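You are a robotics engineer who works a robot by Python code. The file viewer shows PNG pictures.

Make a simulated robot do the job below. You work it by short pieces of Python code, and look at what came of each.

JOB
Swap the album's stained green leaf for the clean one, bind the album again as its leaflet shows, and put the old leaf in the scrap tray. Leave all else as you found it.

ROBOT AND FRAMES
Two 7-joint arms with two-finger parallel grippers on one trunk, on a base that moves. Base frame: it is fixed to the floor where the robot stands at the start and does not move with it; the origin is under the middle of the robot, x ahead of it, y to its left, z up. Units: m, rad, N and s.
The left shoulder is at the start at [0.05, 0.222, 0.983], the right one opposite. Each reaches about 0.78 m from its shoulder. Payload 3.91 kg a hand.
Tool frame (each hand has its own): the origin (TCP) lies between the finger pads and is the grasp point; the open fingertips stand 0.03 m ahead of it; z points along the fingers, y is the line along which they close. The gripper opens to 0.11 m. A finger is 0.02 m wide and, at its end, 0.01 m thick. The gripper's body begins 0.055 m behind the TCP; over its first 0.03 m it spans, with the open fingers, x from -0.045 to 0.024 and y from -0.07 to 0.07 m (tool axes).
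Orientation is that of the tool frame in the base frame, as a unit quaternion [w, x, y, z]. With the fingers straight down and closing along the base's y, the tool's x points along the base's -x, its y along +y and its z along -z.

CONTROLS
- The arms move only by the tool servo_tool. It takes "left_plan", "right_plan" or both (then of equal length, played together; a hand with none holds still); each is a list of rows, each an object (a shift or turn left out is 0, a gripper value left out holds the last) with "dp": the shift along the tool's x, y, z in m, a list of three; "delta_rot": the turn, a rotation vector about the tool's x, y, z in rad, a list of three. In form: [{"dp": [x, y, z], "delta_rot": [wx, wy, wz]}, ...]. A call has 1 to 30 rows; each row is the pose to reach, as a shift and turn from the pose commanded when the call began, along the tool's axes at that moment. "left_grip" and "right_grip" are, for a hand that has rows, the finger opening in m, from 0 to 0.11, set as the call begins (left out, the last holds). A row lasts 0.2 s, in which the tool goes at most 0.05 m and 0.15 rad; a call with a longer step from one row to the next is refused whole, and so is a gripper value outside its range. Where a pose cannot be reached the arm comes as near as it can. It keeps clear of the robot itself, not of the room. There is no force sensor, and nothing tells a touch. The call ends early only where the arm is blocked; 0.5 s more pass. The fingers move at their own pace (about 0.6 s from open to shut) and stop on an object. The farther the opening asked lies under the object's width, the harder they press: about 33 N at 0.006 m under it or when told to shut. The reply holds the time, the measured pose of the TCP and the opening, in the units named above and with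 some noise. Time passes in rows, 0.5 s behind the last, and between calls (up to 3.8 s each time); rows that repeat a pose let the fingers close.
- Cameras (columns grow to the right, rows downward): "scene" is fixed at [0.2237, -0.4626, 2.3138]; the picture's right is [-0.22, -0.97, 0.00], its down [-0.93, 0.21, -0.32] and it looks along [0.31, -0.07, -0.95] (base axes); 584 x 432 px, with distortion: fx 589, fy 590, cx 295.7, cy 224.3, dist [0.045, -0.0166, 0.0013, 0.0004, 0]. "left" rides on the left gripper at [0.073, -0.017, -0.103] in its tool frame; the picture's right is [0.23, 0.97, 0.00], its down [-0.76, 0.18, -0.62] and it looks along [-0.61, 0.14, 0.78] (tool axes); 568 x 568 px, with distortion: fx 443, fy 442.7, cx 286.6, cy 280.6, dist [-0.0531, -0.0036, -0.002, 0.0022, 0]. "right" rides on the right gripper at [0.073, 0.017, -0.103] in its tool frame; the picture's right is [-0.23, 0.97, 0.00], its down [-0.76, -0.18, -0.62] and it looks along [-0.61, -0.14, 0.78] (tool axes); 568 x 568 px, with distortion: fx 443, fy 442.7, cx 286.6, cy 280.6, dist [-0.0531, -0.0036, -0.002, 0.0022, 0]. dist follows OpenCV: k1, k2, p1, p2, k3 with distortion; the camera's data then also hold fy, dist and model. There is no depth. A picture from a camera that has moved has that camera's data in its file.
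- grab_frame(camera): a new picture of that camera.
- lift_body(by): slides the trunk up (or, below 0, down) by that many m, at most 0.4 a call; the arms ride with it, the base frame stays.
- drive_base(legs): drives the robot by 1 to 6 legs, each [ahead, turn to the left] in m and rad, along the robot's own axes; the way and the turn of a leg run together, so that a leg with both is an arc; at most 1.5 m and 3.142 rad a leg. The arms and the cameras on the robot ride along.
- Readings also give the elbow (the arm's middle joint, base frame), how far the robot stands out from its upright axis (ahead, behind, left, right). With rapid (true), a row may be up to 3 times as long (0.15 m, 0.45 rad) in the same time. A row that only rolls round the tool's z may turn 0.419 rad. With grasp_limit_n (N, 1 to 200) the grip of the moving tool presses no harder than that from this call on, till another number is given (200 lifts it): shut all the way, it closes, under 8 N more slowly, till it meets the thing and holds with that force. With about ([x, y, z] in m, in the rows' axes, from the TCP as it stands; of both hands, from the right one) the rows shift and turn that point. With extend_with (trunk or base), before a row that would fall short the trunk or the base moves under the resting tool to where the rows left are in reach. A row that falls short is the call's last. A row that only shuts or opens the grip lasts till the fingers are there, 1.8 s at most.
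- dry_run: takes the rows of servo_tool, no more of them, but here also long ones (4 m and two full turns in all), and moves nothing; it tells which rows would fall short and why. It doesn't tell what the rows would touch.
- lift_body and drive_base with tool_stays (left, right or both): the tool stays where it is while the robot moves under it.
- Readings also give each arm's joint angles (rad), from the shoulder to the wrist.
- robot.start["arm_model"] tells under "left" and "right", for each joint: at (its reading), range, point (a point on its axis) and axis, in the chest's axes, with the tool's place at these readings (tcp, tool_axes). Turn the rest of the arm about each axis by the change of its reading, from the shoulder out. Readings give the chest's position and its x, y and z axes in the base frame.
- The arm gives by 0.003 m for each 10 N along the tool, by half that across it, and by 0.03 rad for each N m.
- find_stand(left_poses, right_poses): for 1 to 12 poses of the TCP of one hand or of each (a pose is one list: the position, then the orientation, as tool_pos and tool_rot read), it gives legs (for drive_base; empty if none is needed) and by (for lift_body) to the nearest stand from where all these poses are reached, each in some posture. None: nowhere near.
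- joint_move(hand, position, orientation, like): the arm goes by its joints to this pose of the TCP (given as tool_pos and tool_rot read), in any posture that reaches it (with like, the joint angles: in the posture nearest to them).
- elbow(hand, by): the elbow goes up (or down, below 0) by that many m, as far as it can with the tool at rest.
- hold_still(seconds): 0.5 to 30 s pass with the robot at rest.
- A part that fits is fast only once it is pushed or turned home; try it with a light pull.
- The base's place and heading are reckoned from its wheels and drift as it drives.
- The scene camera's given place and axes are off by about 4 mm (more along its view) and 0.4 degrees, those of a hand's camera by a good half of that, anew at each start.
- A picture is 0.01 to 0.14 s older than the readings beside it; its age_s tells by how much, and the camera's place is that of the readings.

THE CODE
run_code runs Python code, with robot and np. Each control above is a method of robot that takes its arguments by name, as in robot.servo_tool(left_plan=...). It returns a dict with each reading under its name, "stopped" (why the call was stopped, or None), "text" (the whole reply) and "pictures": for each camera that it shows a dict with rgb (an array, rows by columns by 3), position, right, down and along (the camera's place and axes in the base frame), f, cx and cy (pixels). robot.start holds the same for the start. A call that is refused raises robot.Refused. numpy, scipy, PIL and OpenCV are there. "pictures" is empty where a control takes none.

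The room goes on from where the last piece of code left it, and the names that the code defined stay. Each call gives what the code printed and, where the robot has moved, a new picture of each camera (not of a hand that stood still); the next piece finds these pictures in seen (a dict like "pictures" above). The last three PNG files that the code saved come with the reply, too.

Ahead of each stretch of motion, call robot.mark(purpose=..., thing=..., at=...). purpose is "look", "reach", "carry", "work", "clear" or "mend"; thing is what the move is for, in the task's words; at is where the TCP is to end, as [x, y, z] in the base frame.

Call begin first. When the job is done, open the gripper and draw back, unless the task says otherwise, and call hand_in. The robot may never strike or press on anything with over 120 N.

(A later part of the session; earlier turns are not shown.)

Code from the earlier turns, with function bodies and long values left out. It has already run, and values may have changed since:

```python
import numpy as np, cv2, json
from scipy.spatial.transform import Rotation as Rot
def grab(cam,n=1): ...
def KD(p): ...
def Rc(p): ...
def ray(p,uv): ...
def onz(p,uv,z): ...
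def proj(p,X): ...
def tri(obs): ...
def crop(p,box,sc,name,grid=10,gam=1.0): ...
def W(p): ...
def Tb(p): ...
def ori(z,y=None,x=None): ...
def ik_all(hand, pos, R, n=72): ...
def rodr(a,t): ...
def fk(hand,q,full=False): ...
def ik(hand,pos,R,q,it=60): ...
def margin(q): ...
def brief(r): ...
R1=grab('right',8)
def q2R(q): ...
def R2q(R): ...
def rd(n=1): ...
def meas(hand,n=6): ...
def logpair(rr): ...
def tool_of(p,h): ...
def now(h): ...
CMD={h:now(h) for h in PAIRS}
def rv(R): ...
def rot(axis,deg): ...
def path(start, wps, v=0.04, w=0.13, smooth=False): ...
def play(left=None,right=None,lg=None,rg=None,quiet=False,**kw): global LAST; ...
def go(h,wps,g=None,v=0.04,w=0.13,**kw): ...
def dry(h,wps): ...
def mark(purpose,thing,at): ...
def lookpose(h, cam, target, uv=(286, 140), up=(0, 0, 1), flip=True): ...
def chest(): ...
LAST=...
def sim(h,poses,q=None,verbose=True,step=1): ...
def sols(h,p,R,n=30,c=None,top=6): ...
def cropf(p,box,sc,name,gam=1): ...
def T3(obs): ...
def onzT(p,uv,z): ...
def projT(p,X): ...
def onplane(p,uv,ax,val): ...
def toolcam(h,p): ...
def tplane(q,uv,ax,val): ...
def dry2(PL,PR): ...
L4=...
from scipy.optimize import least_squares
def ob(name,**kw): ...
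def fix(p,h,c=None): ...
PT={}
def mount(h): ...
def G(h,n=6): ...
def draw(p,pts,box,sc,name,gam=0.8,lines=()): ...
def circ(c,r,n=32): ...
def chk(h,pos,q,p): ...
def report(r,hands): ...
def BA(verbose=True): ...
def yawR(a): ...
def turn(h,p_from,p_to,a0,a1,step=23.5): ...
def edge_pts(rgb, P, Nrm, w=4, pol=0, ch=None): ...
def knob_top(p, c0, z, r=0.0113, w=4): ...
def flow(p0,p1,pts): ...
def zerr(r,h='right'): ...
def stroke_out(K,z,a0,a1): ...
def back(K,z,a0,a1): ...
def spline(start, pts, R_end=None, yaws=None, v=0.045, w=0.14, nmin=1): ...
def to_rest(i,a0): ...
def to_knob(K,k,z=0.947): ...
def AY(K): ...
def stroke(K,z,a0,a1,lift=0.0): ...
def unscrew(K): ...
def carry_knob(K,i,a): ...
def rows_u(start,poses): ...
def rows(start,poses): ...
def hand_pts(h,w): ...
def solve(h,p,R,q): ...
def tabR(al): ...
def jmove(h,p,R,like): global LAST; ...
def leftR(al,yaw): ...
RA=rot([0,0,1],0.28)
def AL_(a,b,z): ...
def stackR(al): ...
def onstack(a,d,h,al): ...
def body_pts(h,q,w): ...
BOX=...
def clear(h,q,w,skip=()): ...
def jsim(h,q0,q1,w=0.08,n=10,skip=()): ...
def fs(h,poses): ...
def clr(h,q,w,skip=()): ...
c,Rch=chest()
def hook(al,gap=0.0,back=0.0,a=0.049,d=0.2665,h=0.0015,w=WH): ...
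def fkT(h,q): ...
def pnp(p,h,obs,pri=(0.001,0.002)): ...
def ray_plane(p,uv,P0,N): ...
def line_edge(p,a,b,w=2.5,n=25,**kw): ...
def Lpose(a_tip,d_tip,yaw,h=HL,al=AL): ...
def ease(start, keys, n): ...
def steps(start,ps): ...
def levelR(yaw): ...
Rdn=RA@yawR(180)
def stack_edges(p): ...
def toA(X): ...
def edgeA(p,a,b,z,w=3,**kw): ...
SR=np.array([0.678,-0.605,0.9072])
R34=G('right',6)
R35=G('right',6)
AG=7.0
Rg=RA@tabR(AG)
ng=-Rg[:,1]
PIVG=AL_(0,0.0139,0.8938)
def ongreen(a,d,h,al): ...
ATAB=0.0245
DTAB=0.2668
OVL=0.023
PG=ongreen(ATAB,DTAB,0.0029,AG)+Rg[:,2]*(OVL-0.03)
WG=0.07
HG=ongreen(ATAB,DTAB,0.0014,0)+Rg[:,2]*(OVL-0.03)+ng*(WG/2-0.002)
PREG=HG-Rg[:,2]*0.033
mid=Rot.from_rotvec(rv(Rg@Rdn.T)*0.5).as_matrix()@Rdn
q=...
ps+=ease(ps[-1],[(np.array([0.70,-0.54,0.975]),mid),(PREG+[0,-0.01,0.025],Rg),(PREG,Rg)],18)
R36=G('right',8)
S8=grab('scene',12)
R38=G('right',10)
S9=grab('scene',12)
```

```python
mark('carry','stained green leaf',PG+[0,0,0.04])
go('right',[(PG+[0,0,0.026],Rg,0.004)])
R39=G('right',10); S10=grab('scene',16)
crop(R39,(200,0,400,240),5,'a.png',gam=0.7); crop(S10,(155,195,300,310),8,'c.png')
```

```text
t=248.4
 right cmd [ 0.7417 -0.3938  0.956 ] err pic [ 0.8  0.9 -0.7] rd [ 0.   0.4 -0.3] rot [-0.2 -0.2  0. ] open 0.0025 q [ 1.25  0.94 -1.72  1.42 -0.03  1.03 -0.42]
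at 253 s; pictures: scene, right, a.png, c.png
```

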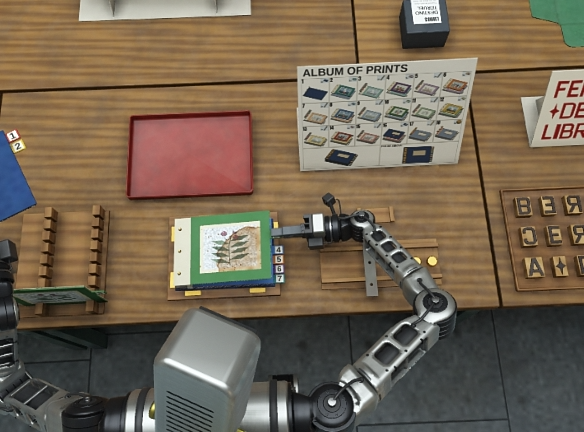

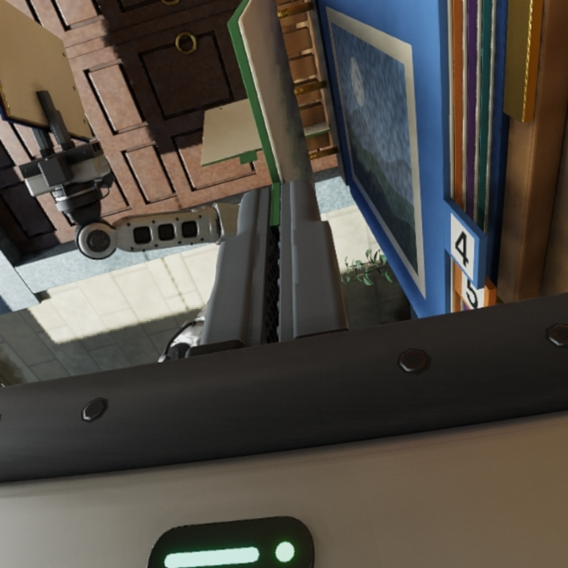

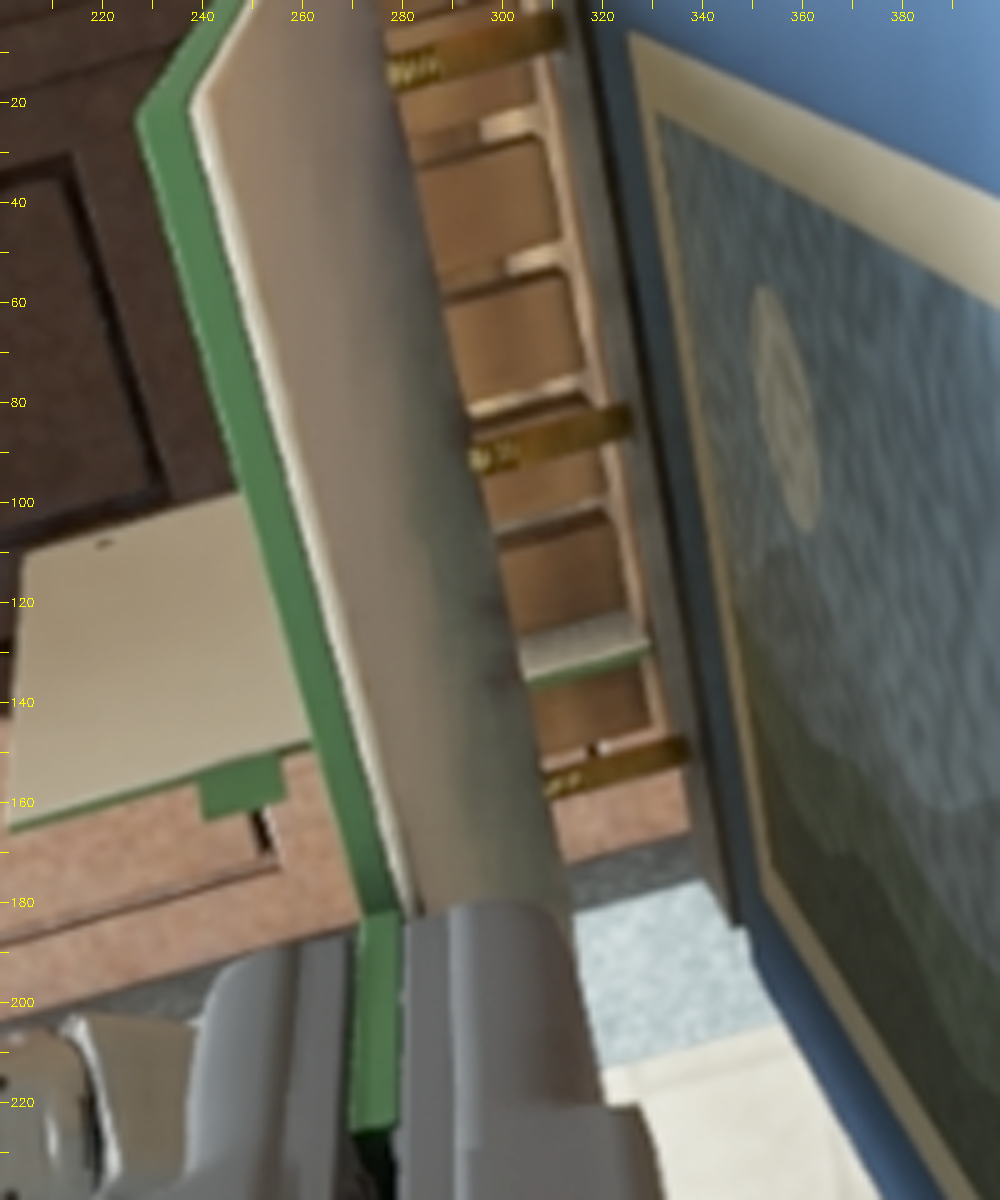

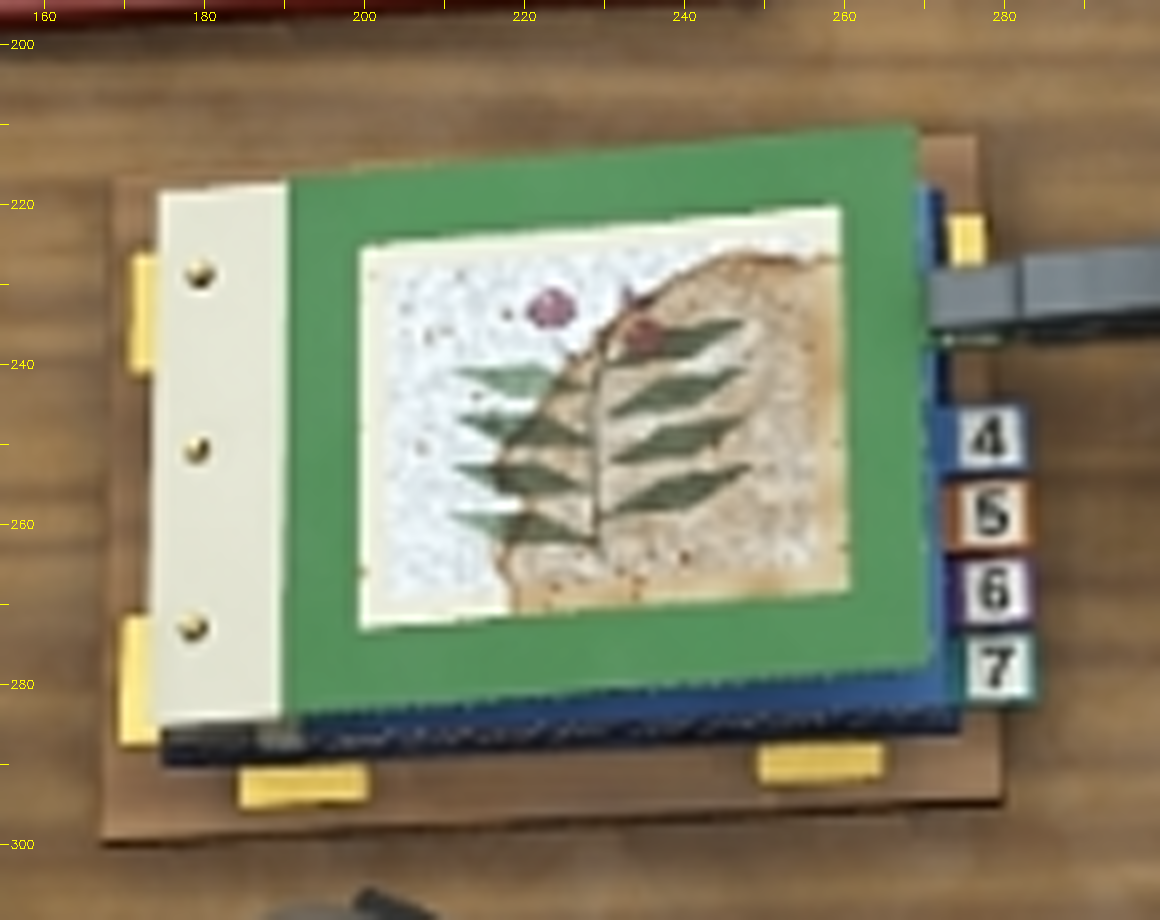

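```python
go('right',[(PG+[0,0,0.034],Rg,0.004)])
R40=G('right',10); S11=grab('scene',20)
crop(R40,(200,0,400,240),5,'a.png',gam=0.7); crop(S11,(155,195,300,310),8,'c.png')
Rr=RA@ori([0,1,0],x=[0,0,1])
def rackpose(u_slot,dz=0.0): 
    # TCP with the leaf centred in the slot (u given at the right comb), standing on the rack's floor
    return np.array([u_slot-0.0007+0.0003,0.019+OVL-0.03,0.8684+0.085+ATAB+dz])
US=0.670
R45=Rot.from_rotvec(rv(Rr@Rg.T)*0.5).as_matrix()@Rg
keys=[(PG+[0,0,0.05],Rg),(np.array([0.725,-0.39,1.035]),R45),(np.array([0.70,-0.31,1.058]),Rr),(np.array([US+0.002,-0.12,1.055]),Rr),(rackpose(US,0.052),Rr)]
ps=ease(CMD['right'],keys,30); print(steps(CMD['right'],ps))
LEAFP=np.array([(x,y,z) for x in(-0.085-ATAB,0.085-ATAB) for y in(-0.0015,0.003) for z in np.linspace(0.03+0.005,0.03-OVL+DTAB,9)])
def leaf_clear(p,R,skip=()):
    P=p+LEAFP@R.T; o={k:np.linalg.norm(np.maximum(np.maximum(np.array(lo)-P,P-np.array(hi)),0),axis=1).min() for k,(lo,hi) in BOX.items() if k not in skip}
    k=min(o,key=o.get); return '%s %.3f'%(k,o[k])
q=np.array(LAST['right_joint angles'])
for p,R in ps[1::2]+[(rackpose(US,0),Rr),(rackpose(0.61,0),Rr)]:
    q,e=solve('right',p,R,q); print(p.round(3),'%.4f'%e,q.round(2),clear('right',q,0.003),leaf_clear(p,R),(Rch@fk('right',q,True)[2][3]+c).round(2))
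print(robot.dry_run(right_plan=rows(CMD['right'],ps))['text'])
```

```text
t=255.3
 right cmd [ 0.7417 -0.3938  0.964 ] err pic [-0.5  1.8 -1.2] rd [ 1.   1.9 -1.6] rot [-0.2 -0.1  0. ] open 0.0025 q [ 1.27  0.95 -1.72  1.44 -0.03  1.03 -0.4 ]
(np.float64(0.0466338926368089), np.float64(0.14179582064524632))
[ 0.742 -0.394  0.979] 0.0000 [ 1.3   0.96 -1.71  1.47 -0.03  1.02 -0.37] rest 0.054 posts 0.032 [ 0.5  -0.7   1.11]
[ 0.741 -0.394  0.993] 0.0000 [ 1.33  0.98 -1.71  1.5  -0.04  1.01 -0.36] rest 0.068 posts 0.040 [ 0.5  -0.71  1.11]
[ 0.738 -0.393  1.011] 0.0000 [ 1.33  1.01 -1.67  1.54 -0.06  0.99 -0.46] rest 0.082 posts 0.043 [ 0.5  -0.71  1.12]
[ 0.733 -0.392  1.023] 0.0000 [ 1.3   1.04 -1.6   1.59 -0.08  0.97 -0.68] rest 0.091 posts 0.032 [ 0.49 -0.72  1.11]
[ 0.727 -0.391  1.032] 0.0000 [ 1.25  1.06 -1.53  1.63 -0.09  0.95 -0.93] album 0.099 posts 0.020 [ 0.48 -0.72  1.11]
[ 0.722 -0.387  1.04 ] 0.0000 [ 1.22  1.07 -1.47  1.67 -0.11  0.93 -1.14] album 0.106 posts 0.016 [ 0.48 -0.72  1.11]
[ 0.716 -0.374  1.048] 0.0000 [ 1.17  1.06 -1.41  1.71 -0.13  0.9  -1.36] album 0.110 posts 0.014 [ 0.48 -0.72  1.1 ]
[ 0.71  -0.352  1.054] 0.0000 [ 1.14  1.03 -1.36  1.75 -0.15  0.85 -1.57] album 0.110 posts 0.019 [ 0.48 -0.72  1.09]
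[ 0.703 -0.323  1.058] 0.0000 [ 1.12  0.98 -1.33  1.79 -0.19  0.77 -1.68] album 0.113 posts 0.023 [ 0.49 -0.71  1.08]
[ 0.693 -0.279  1.058] 0.0000 [ 1.13  0.89 -1.36  1.85 -0.22  0.63 -1.67] album 0.114 posts 0.025 [ 0.51 -0.69  1.08]
[ 0.679 -0.193  1.057] 0.0001 [ 1.17  0.68 -1.43  1.86 -0.28  0.4  -1.63] album 0.113 posts 0.023 [ 0.55 -0.64  1.07]
[ 0.672 -0.106  1.054] 0.0000 [ 1.2   0.41 -1.49  1.75 -0.32  0.24 -1.6 ] posts 0.087 rack 0.035 [ 0.59 -0.57  1.06]
[ 0.67  -0.04   1.043] 0.0001 [ 1.19  0.2  -1.5   1.58 -0.33  0.19 -1.62] leaf 0.054 rack 0.024 [ 0.6  -0.51  1.05]
[ 0.67  -0.001  1.033] 0.0000 [ 1.16  0.07 -1.5   1.44 -0.35  0.2  -1.64] leaf 0.043 rack 0.014 [ 0.6  -0.47  1.04]
[0.67  0.012 1.03 ] 0.0000 [ 1.15  0.02 -1.5   1.39 -0.35  0.2  -1.65] leaf 0.040 rack 0.010 [ 0.6  -0.46  1.04]
[0.67  0.012 0.978] 0.0001 [ 1.   -0.01 -1.45  1.29 -0.4   0.29 -1.76] posts 0.015 rack 0.000 [ 0.57 -0.45  1.  ]
[0.61  0.012 0.978] 0.0001 [ 0.97  0.04 -1.53  1.52 -0.43  0.09 -1.75] leaf 0.000 leaf 0.000 [ 0.57 -0.46  0.99]
every row is in reach
at 262 s; pictures: scene, right, a.png, c.png
```

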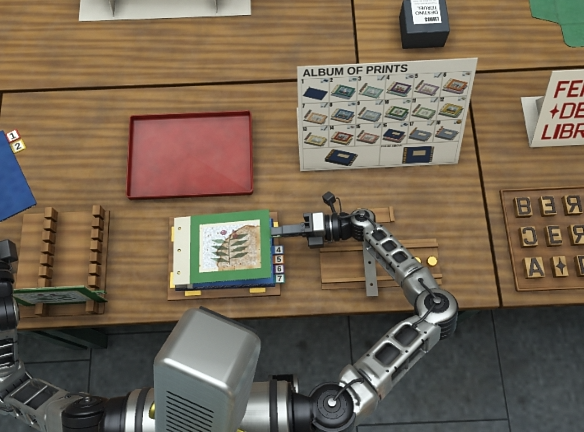

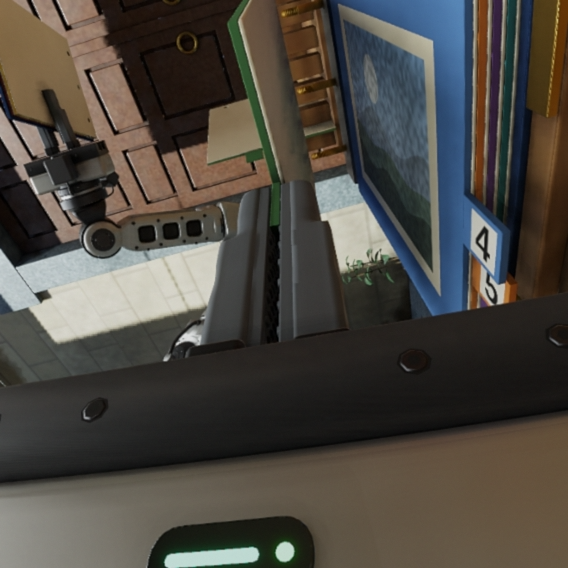

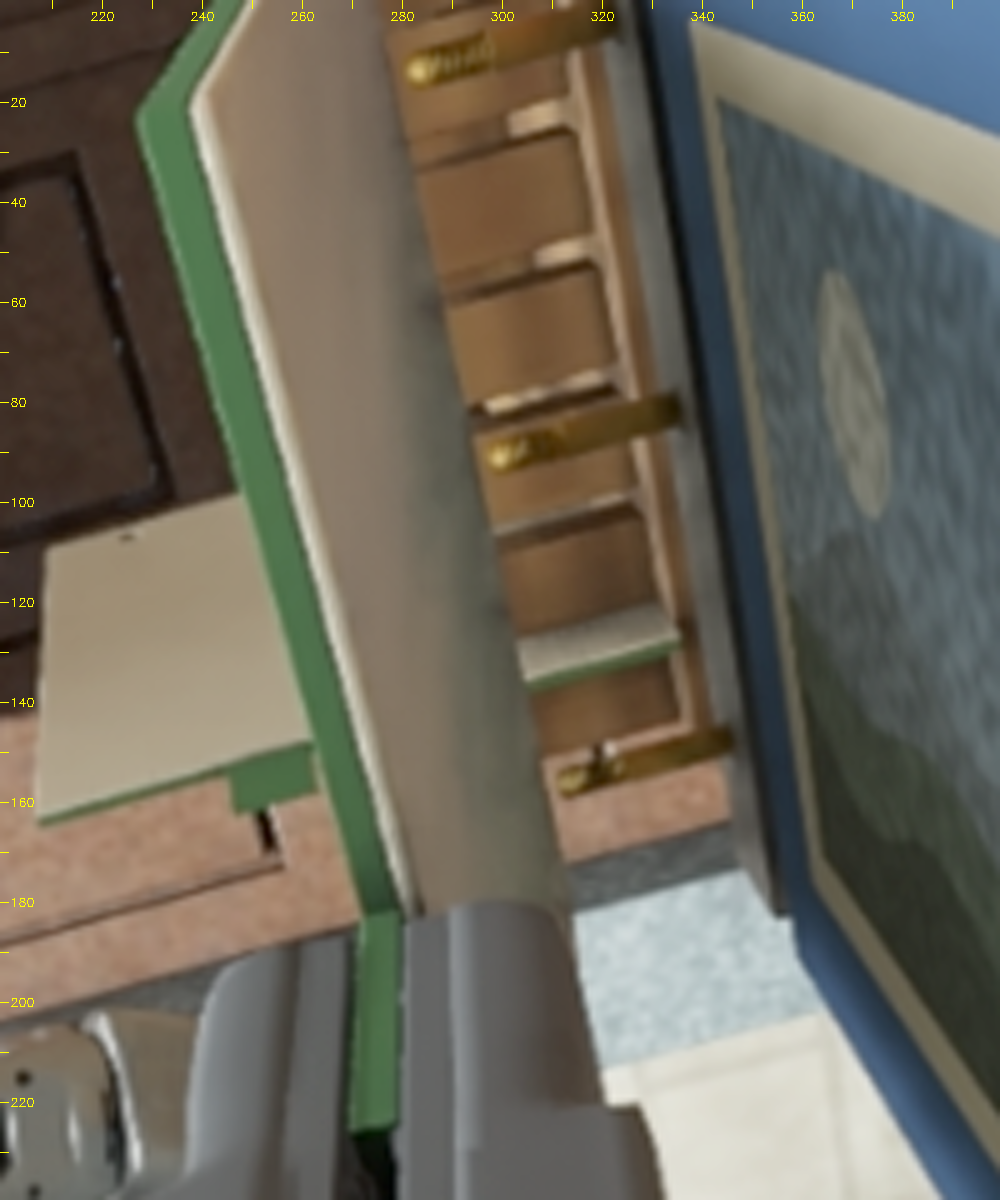

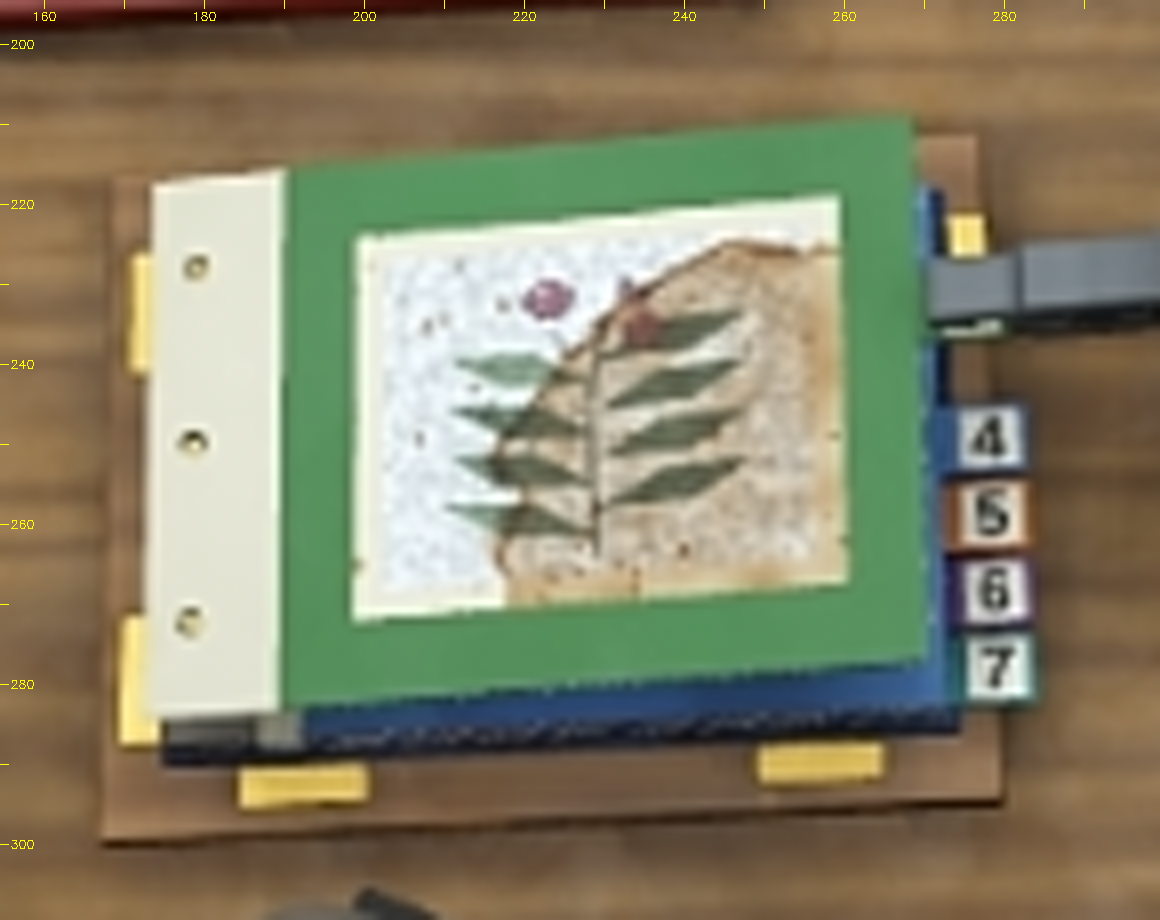

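```python
keys=[(PG+[0,0,0.055],Rg),(np.array([0.725,-0.39,1.043]),R45),(np.array([0.70,-0.31,1.062]),Rr),(np.array([US+0.002,-0.12,1.055]),Rr),(rackpose(US,0.052),Rr)]
ps=ease(CMD['right'],keys,34); print(steps(CMD['right'],ps))
ps=ease(CMD['right'],keys,30); print(steps(CMD['right'],ps))
mark('carry','stained green leaf',rackpose(US))
play(right=ps)
R41=G('right',8); S12=grab('scene',12)
crop(R41,(100,0,460,345),3,'a.png',gam=0.8); crop(S12,(0,195,160,325),7,'c.png')
```

```text
(np.float64(0.04167558937713018), np.float64(0.12541313412486368))
(np.float64(0.046981874476650705), np.float64(0.14187025416668306))
t=269.2
 right cmd [0.6696 0.012  1.0299] err pic [-1.3  0.7 -0.5] rd [-0.6 -0.1  1.2] rot [0.2 0.3 0.4] open 0.0025 q [ 1.15  0.02 -1.49  1.4  -0.36  0.21 -1.63]
at 273 s; pictures: scene, right, a.png, c.png
```

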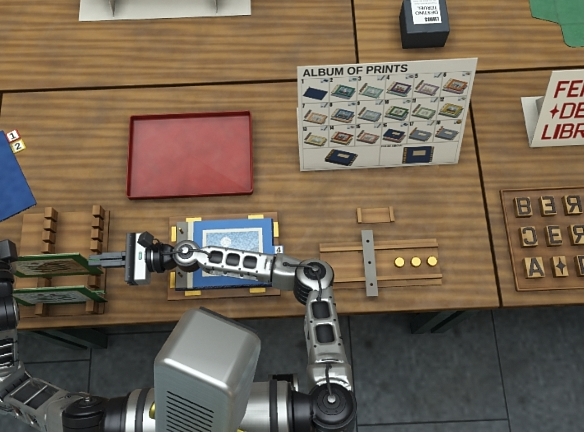

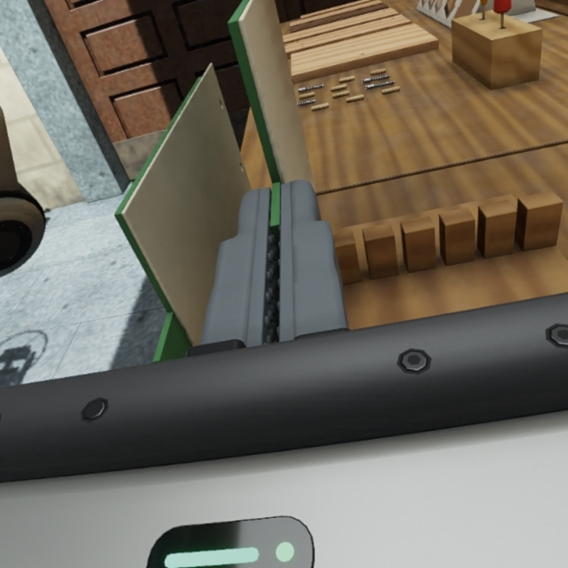

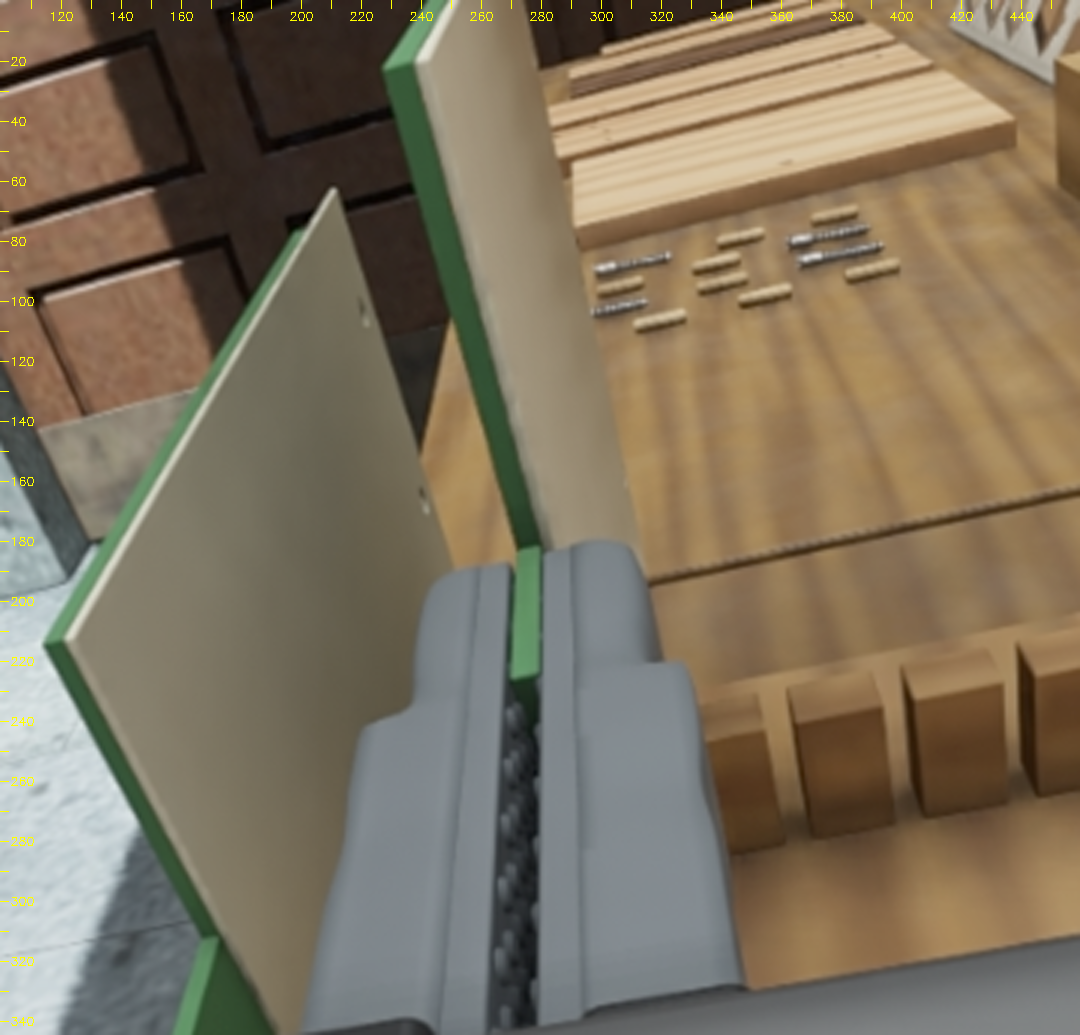

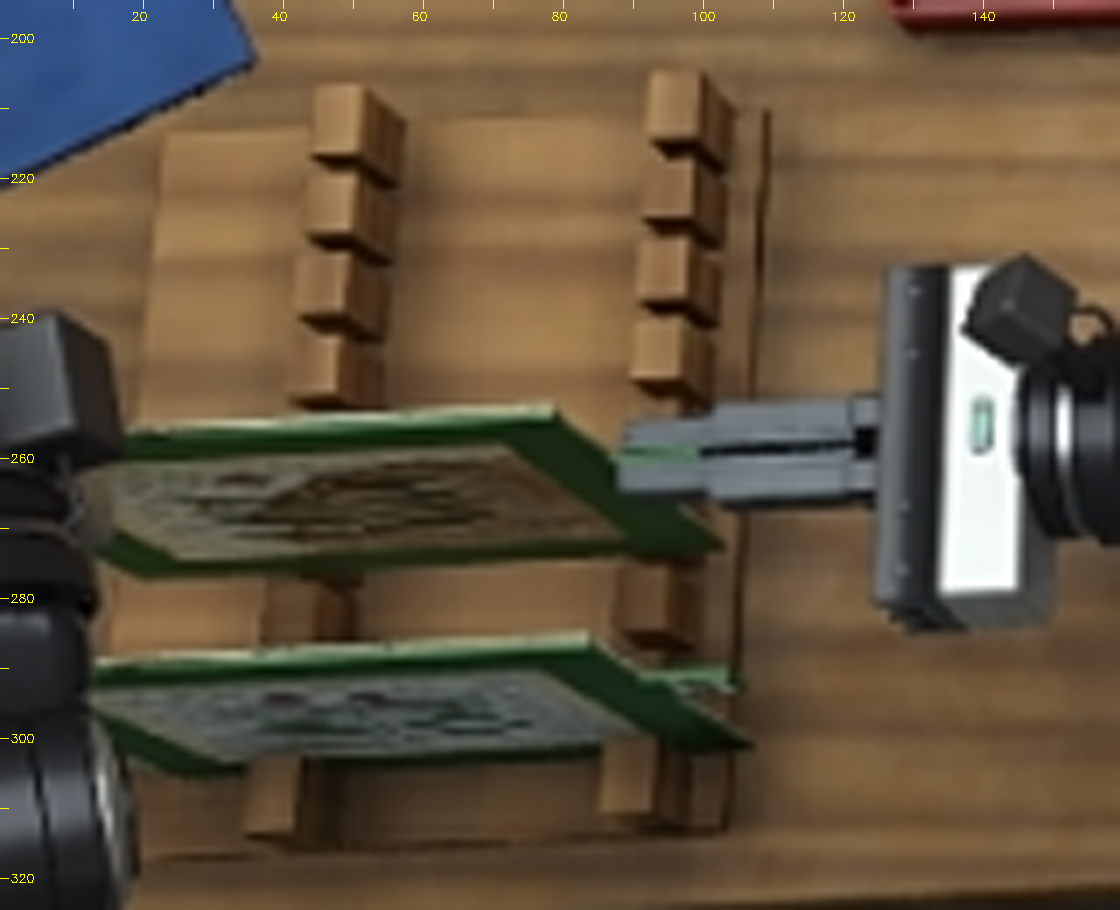

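```python
crop(R41,(320,185,568,300),6,'a.png',gam=0.8)
TR=fix(toolcam('right',R1),'right')
def spine_tool(p,a=(274,3),b=(310,172),w=4):
    E=line_edge(p,a,b,w=w); X=np.array([tplane(TR,e,2,0.03-OVL+DTAB) for e in E]); f=np.polyfit(X[:,0],X[:,1],1); return f,X[[0,-1]]
print('upright',spine_tool(R41)); print('flat',spine_tool(R40,(276.5,3),(312.5,172)))
for uv in [(354,242),(366,240),(393,235),(402.5,232),(433,226),(441,224)]: print(onzT(R41,uv,0.9093))
l4=fix(L4,'left')
for uv in [(352,186),(371.5,191.5),(342.5,209),(362,214),(337.5,215.5),(357,221),(329.5,236.5)]: print('L4',onzT(l4,uv,0.9093))
print('new leaf top back',onzT(R41,(122.5,214),1.0384),onzT(R41,(211.5,62.5),1.0384))
```

```text
upright (array([0.0005, 0.0034]), array([[ 0.0379,  0.003 ,  0.2738],
       [-0.101 ,  0.003 ,  0.2738]]))
flat (array([-0.0012,  0.0039]), array([[ 0.0375,  0.0035,  0.2738],
       [-0.1016,  0.0039,  0.2738]]))
[0.6932 0.1905 0.9093]
[0.7024 0.19   0.9093]
[0.7228 0.1897 0.9093]
[0.7303 0.1913 0.9093]
[0.7531 0.1914 0.9093]
[0.7591 0.192  0.9093]
L4 [0.6729 0.1879 0.9093]
L4 [0.6725 0.2052 0.9093]
L4 [0.6952 0.1887 0.9093]
L4 [0.6945 0.2064 0.9093]
L4 [0.7023 0.187  0.9093]
L4 [0.7022 0.2051 0.9093]
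L4 [0.7244 0.1883 0.9093]
new leaf top back [0.6095 0.0483 1.0384] [0.6076 0.2952 1.0384]
at 273 s; pictures: a.png
```

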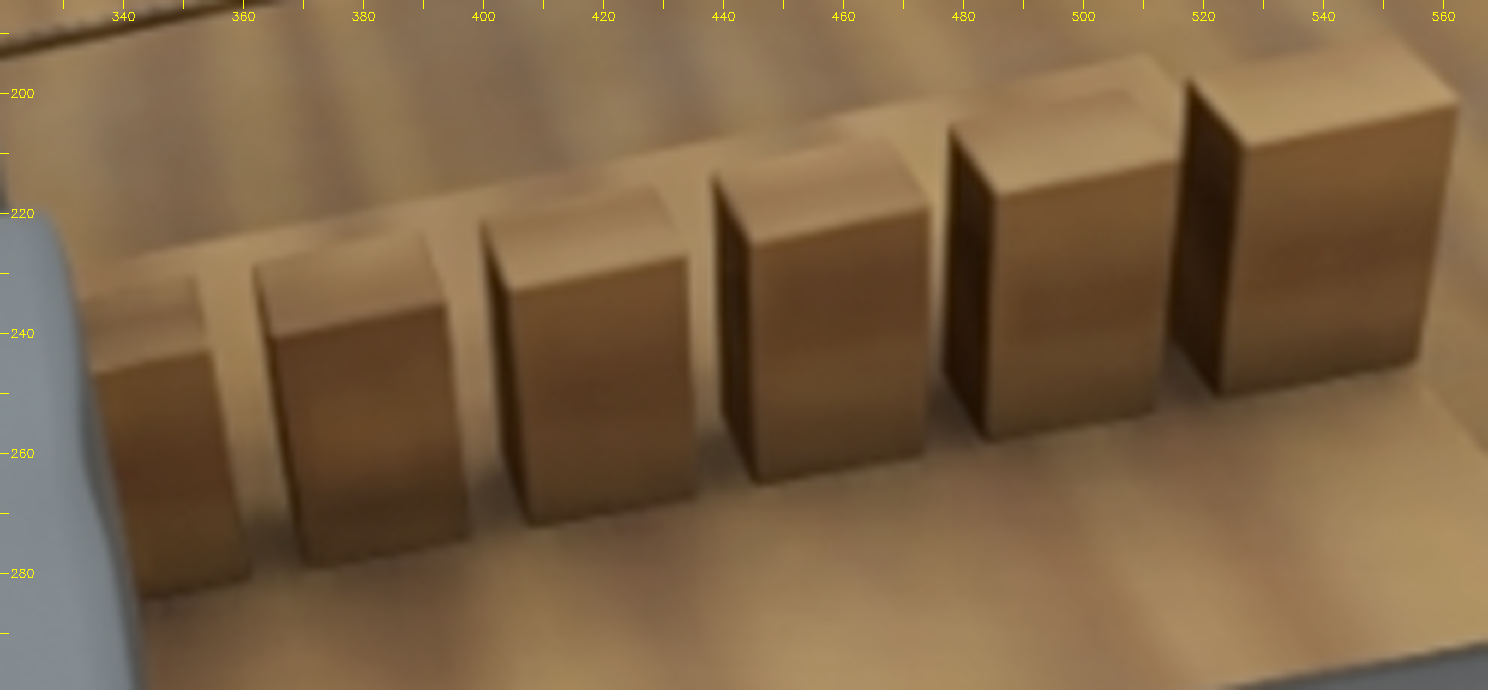

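```python
d=np.array([0.0006,0,0])
r=go('right',[(rackpose(US,0.036)+d,Rr,0.006)]); 
if zerr(r)<0.002:
    r=go('right',[(rackpose(US,0.006)+d,Rr,0.01),(rackpose(US,0.0003)+d,Rr,0.003)])
R42=G('right',8); crop(R42,(60,0,460,345),3,'a.png',gam=0.8); print(spine_tool(R42))
```

```text
t=275.5
 right cmd [0.6702 0.012  1.0139] err pic [ 0.1  0.3 -0.3] rd [-0.3  0.4 -1.3] rot [0.1 0.2 0.3] open 0.0022 q [ 1.1   0.02 -1.48  1.36 -0.38  0.24 -1.66]
t=277.2
 right cmd [0.6702 0.012  0.9782] err pic [-0.4 -0.3  3.2] rd [ 0.2 -1.   2.7] rot [ 1.6 -0.   0.2] open 0.0021 q [ 0.99  0.   -1.44  1.29 -0.34  0.3  -1.83]
(array([0.0046, 0.003 ]), array([[ 0.0379,  0.0027,  0.2738],
       [-0.101 ,  0.0026,  0.2738]]))
at 279 s; pictures: scene, right, a.png
```

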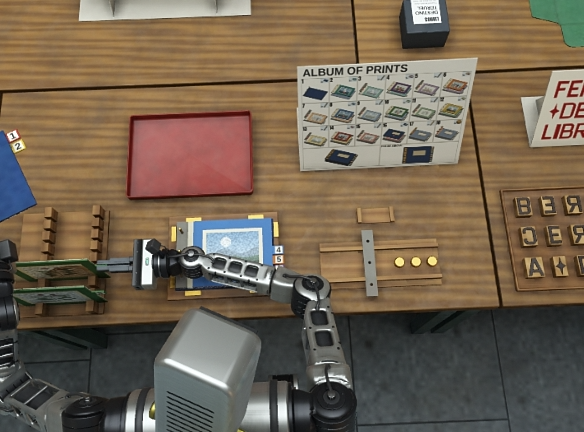

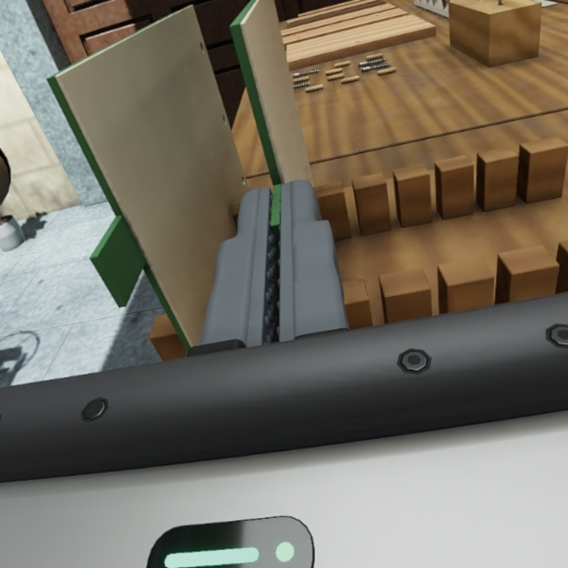

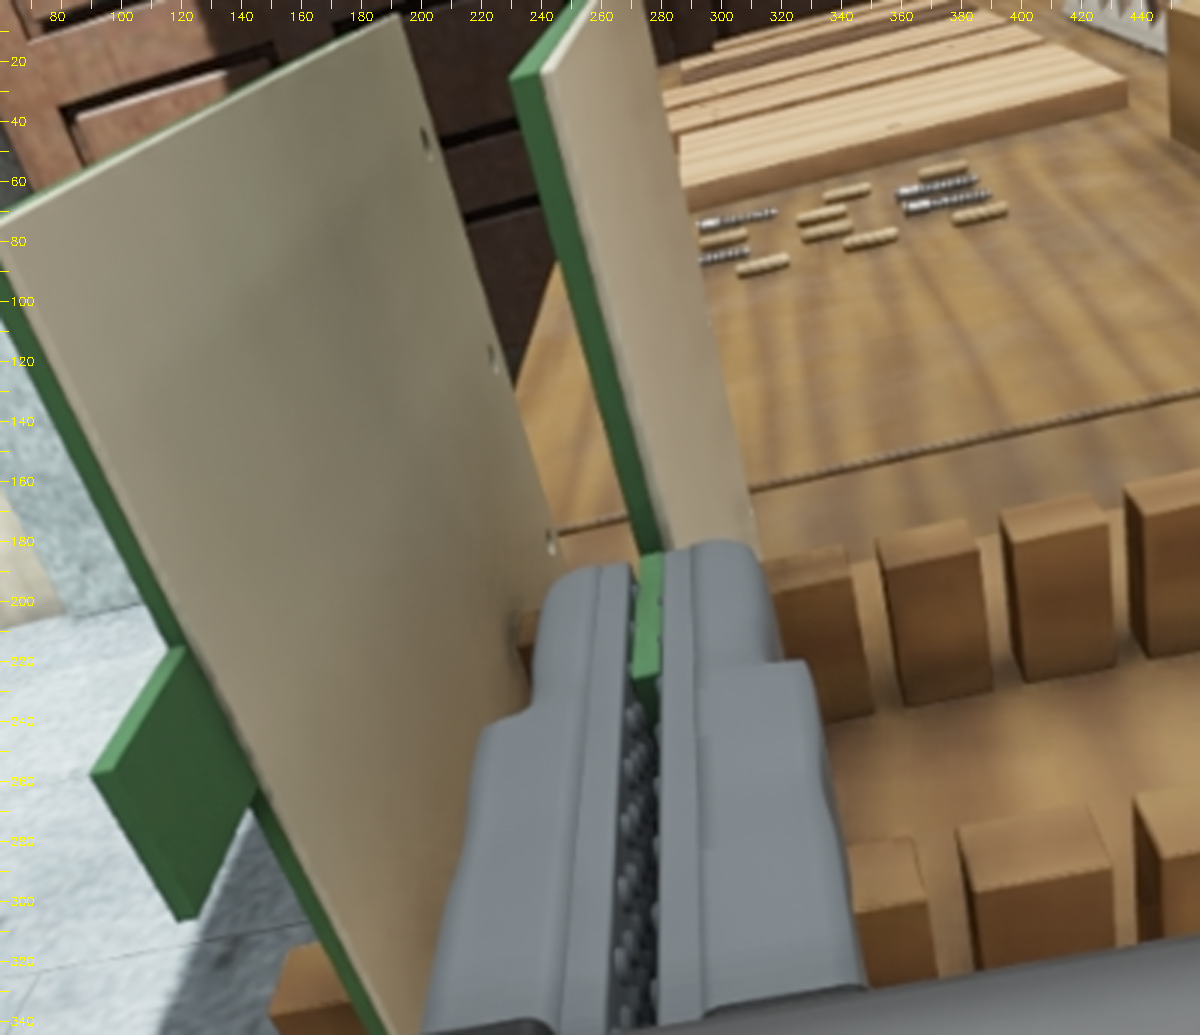

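```python
mark('clear','stained green leaf',rackpose(US,0.003)+[0,-0.032,0])
go('right',[(rackpose(US,0.003)+d,Rr)],g=0.02,grasp_limit_n=200)
R43=G('right',8); crop(R43,(40,0,400,345),3,'a.png',gam=0.8); crop(R43,(70,190,200,320),8,'b.png',gam=0.7)
```

```text
t=279.4
 right cmd [0.6702 0.012  0.9809] err pic [0.2 0.7 0.9] rd [-0.4  0.3  0.5] rot [ 0.  -0.   0.2] open 0.0202 q [ 1.02  0.   -1.47  1.3  -0.33  0.28 -1.8 ]
at 281 s; pictures: scene, right, a.png, b.png
```

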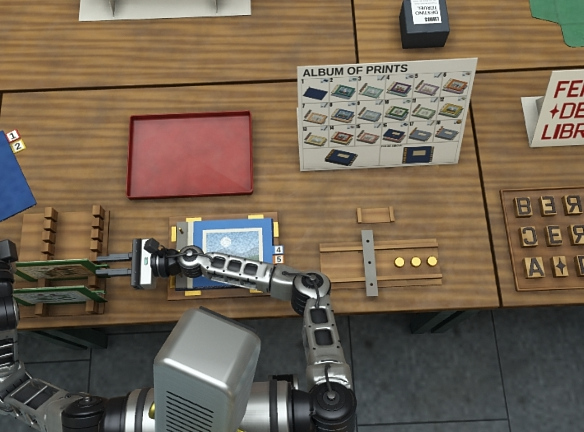

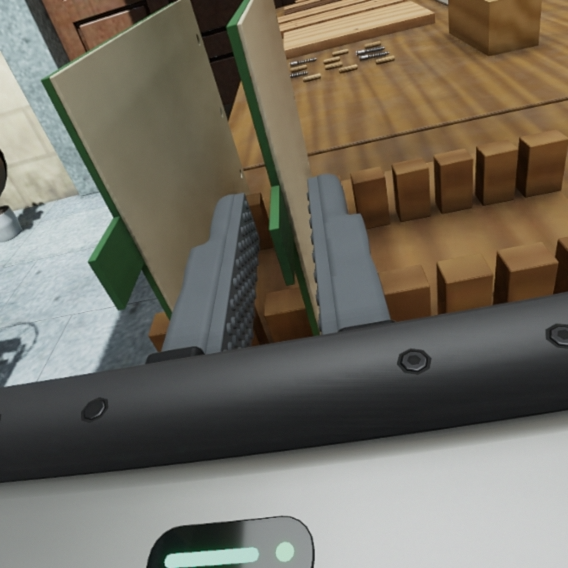

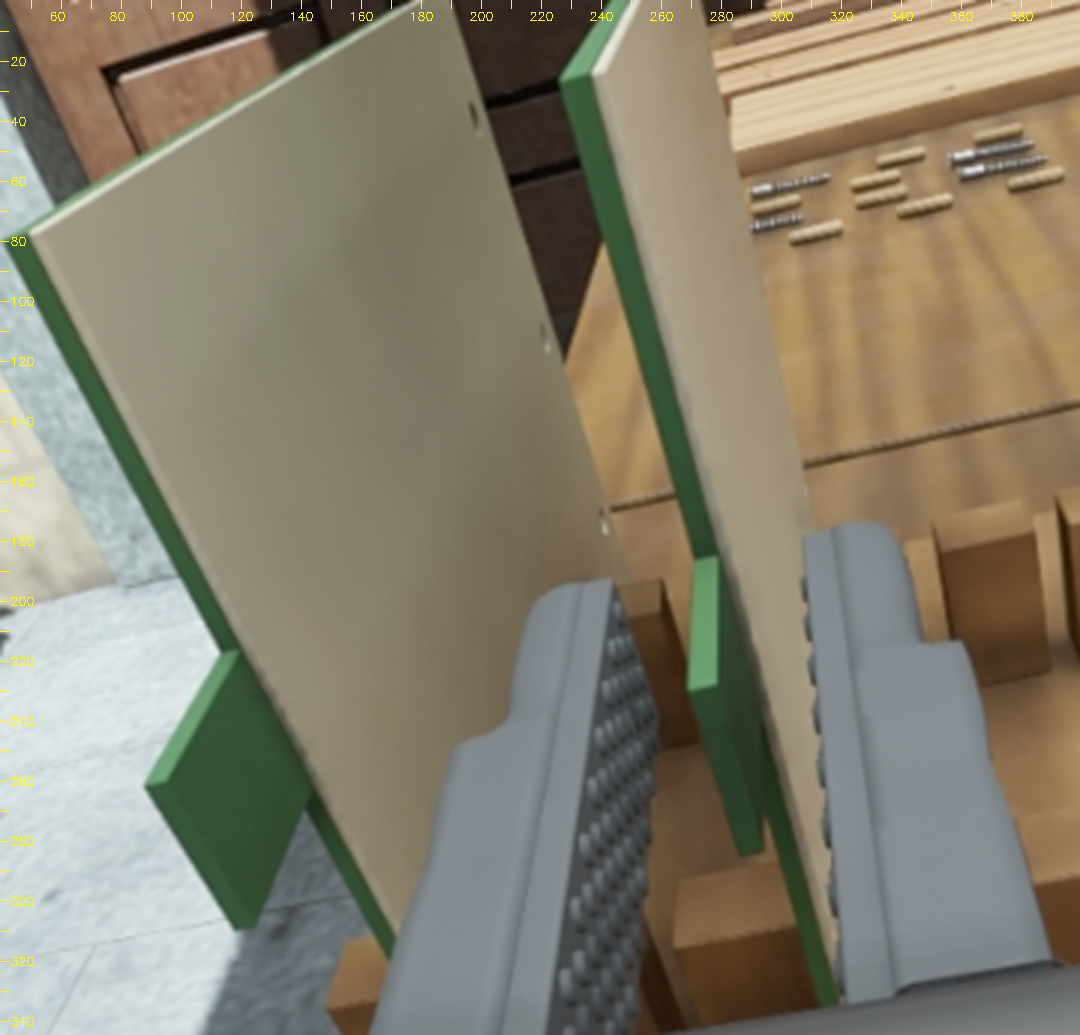

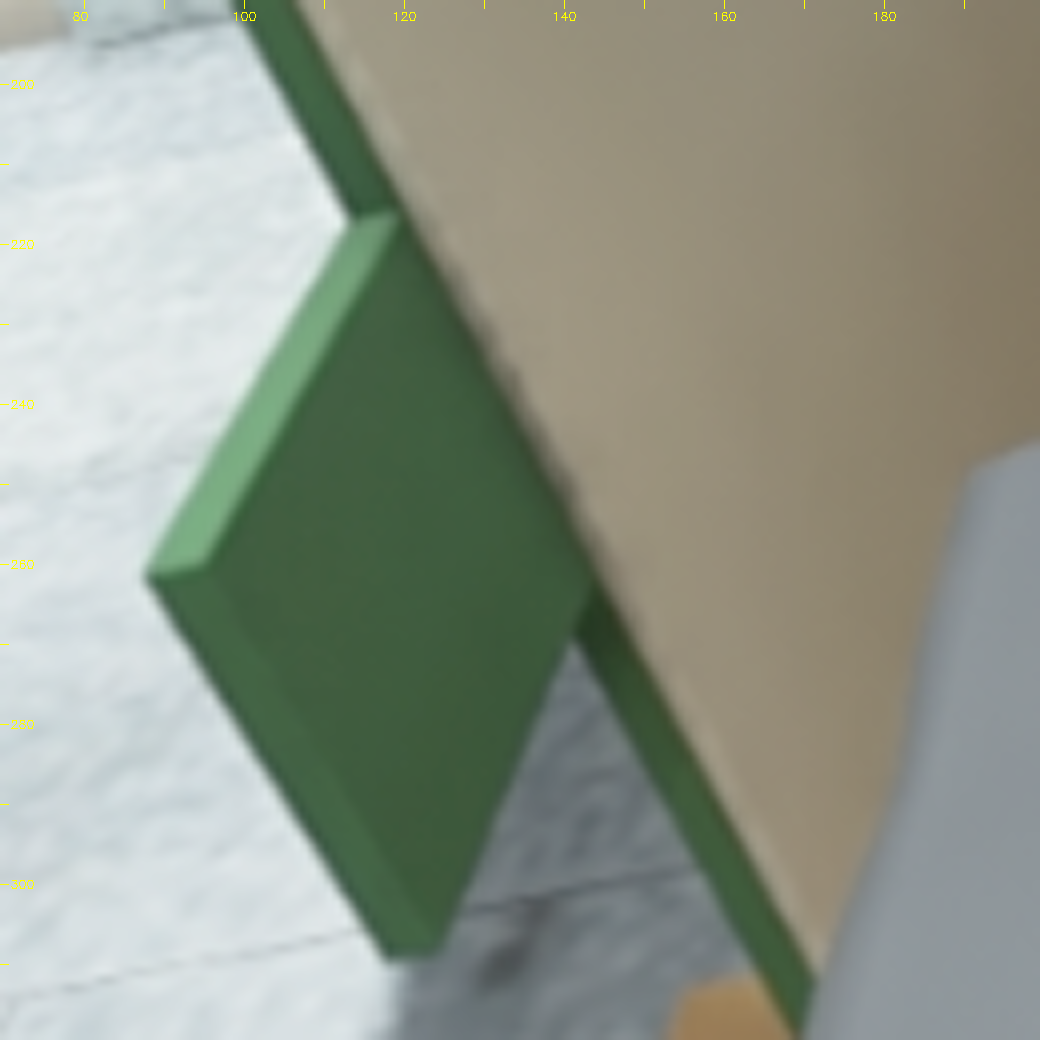

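```python
def LM(a,d,h): return np.array([a,-d,h])     # leaf axes: x to the picture's top, y to the spine, z out of the front
def fit_leaf(obs,R0_,t0,cam=None,pri=None):
    cam=TR if cam is None else cam
    X=np.array([o[0] for o in obs]); uv=np.array([o[1] for o in obs],float)
    f=lambda x:((proj(cam,(X@(R0_@Rot.from_rotvec(x[3:]).as_matrix()).T)+t0+x[:3])-uv)/0.4).ravel()
    s=least_squares(f,np.zeros(6),x_scale=1e-3,loss='soft_l1',f_scale=2)
    print('res',(s.fun*.4).round(1)); return t0+s.x[:3],R0_@Rot.from_rotvec(s.x[3:]).as_matrix()
RLT=np.array([[1,0,0],[0,0,-1],[0,1,0]],float)   # leaf axes in the tool frame when pinched
T_NOM=np.array([-ATAB,0.0029,0.03-OVL+DTAB])
obs=[(LM(.085,.24,0),(50.5,76.5)),(LM(.085,.24,.0044),(42,80.5)),(LM(.0339,.267,.0044),(87.7,261.7)),(LM(.0339,.267,.0014),(95.3,260.3)),(LM(.0125,.267,.0044),(118,309.7)),(LM(.0125,.267,.0014),(124.3,309)),(LM(.0339,.24,.0044),(113.7,217.5)),(LM(.056,.014,0),(198,38)),(LM(0,.014,0),(221.5,112)),(LM(-.056,.014,0),(240.7,173.5))]
t,R=fit_leaf(obs,RLT,T_NOM+[0,-0.06,0]); print(t,np.degrees(rv(R@RLT.T)))
pc,Rc_=CMD['right']; pc=pc+[0,0.0004,0.0005]
Lt=pc+Rc_@t; LR=Rc_@R
for nm,x in(('tab end mid',LM(.0232,.267,.0029)),('top right back',LM(.085,.24,0)),('top left back',LM(.085,0,0)),('bottom right',LM(-.085,.24,0)),('bottom left',LM(-.085,0,0))): print(nm,Lt+LR@x)
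# old leaf in hand (flat), from the same features
crop(R40,(215,0,300,60),14,'a.png',gam=0.8); crop(R40,(255,165,320,240),14,'b.png',gam=0.7)
```

```text
res [ 1.2 -0.1 -2.7 -0.3 -0.   0.4  0.6  0.  -0.6 -0.1  0.8 -0.8 -1.   1.9  0.5  0.8 -0.2 -0.4  0.  -0.3]
[-0.0264 -0.058   0.2762] [-0.2402  0.0433  0.1687]
tab end mid [0.6083 0.0213 0.978 ]
top right back [0.6113 0.0483 1.0398]
top left back [0.6112 0.2883 1.04  ]
bottom right [0.6108 0.0484 0.8698]
bottom left [0.6107 0.2884 0.87  ]
at 281 s; pictures: a.png, b.png
```

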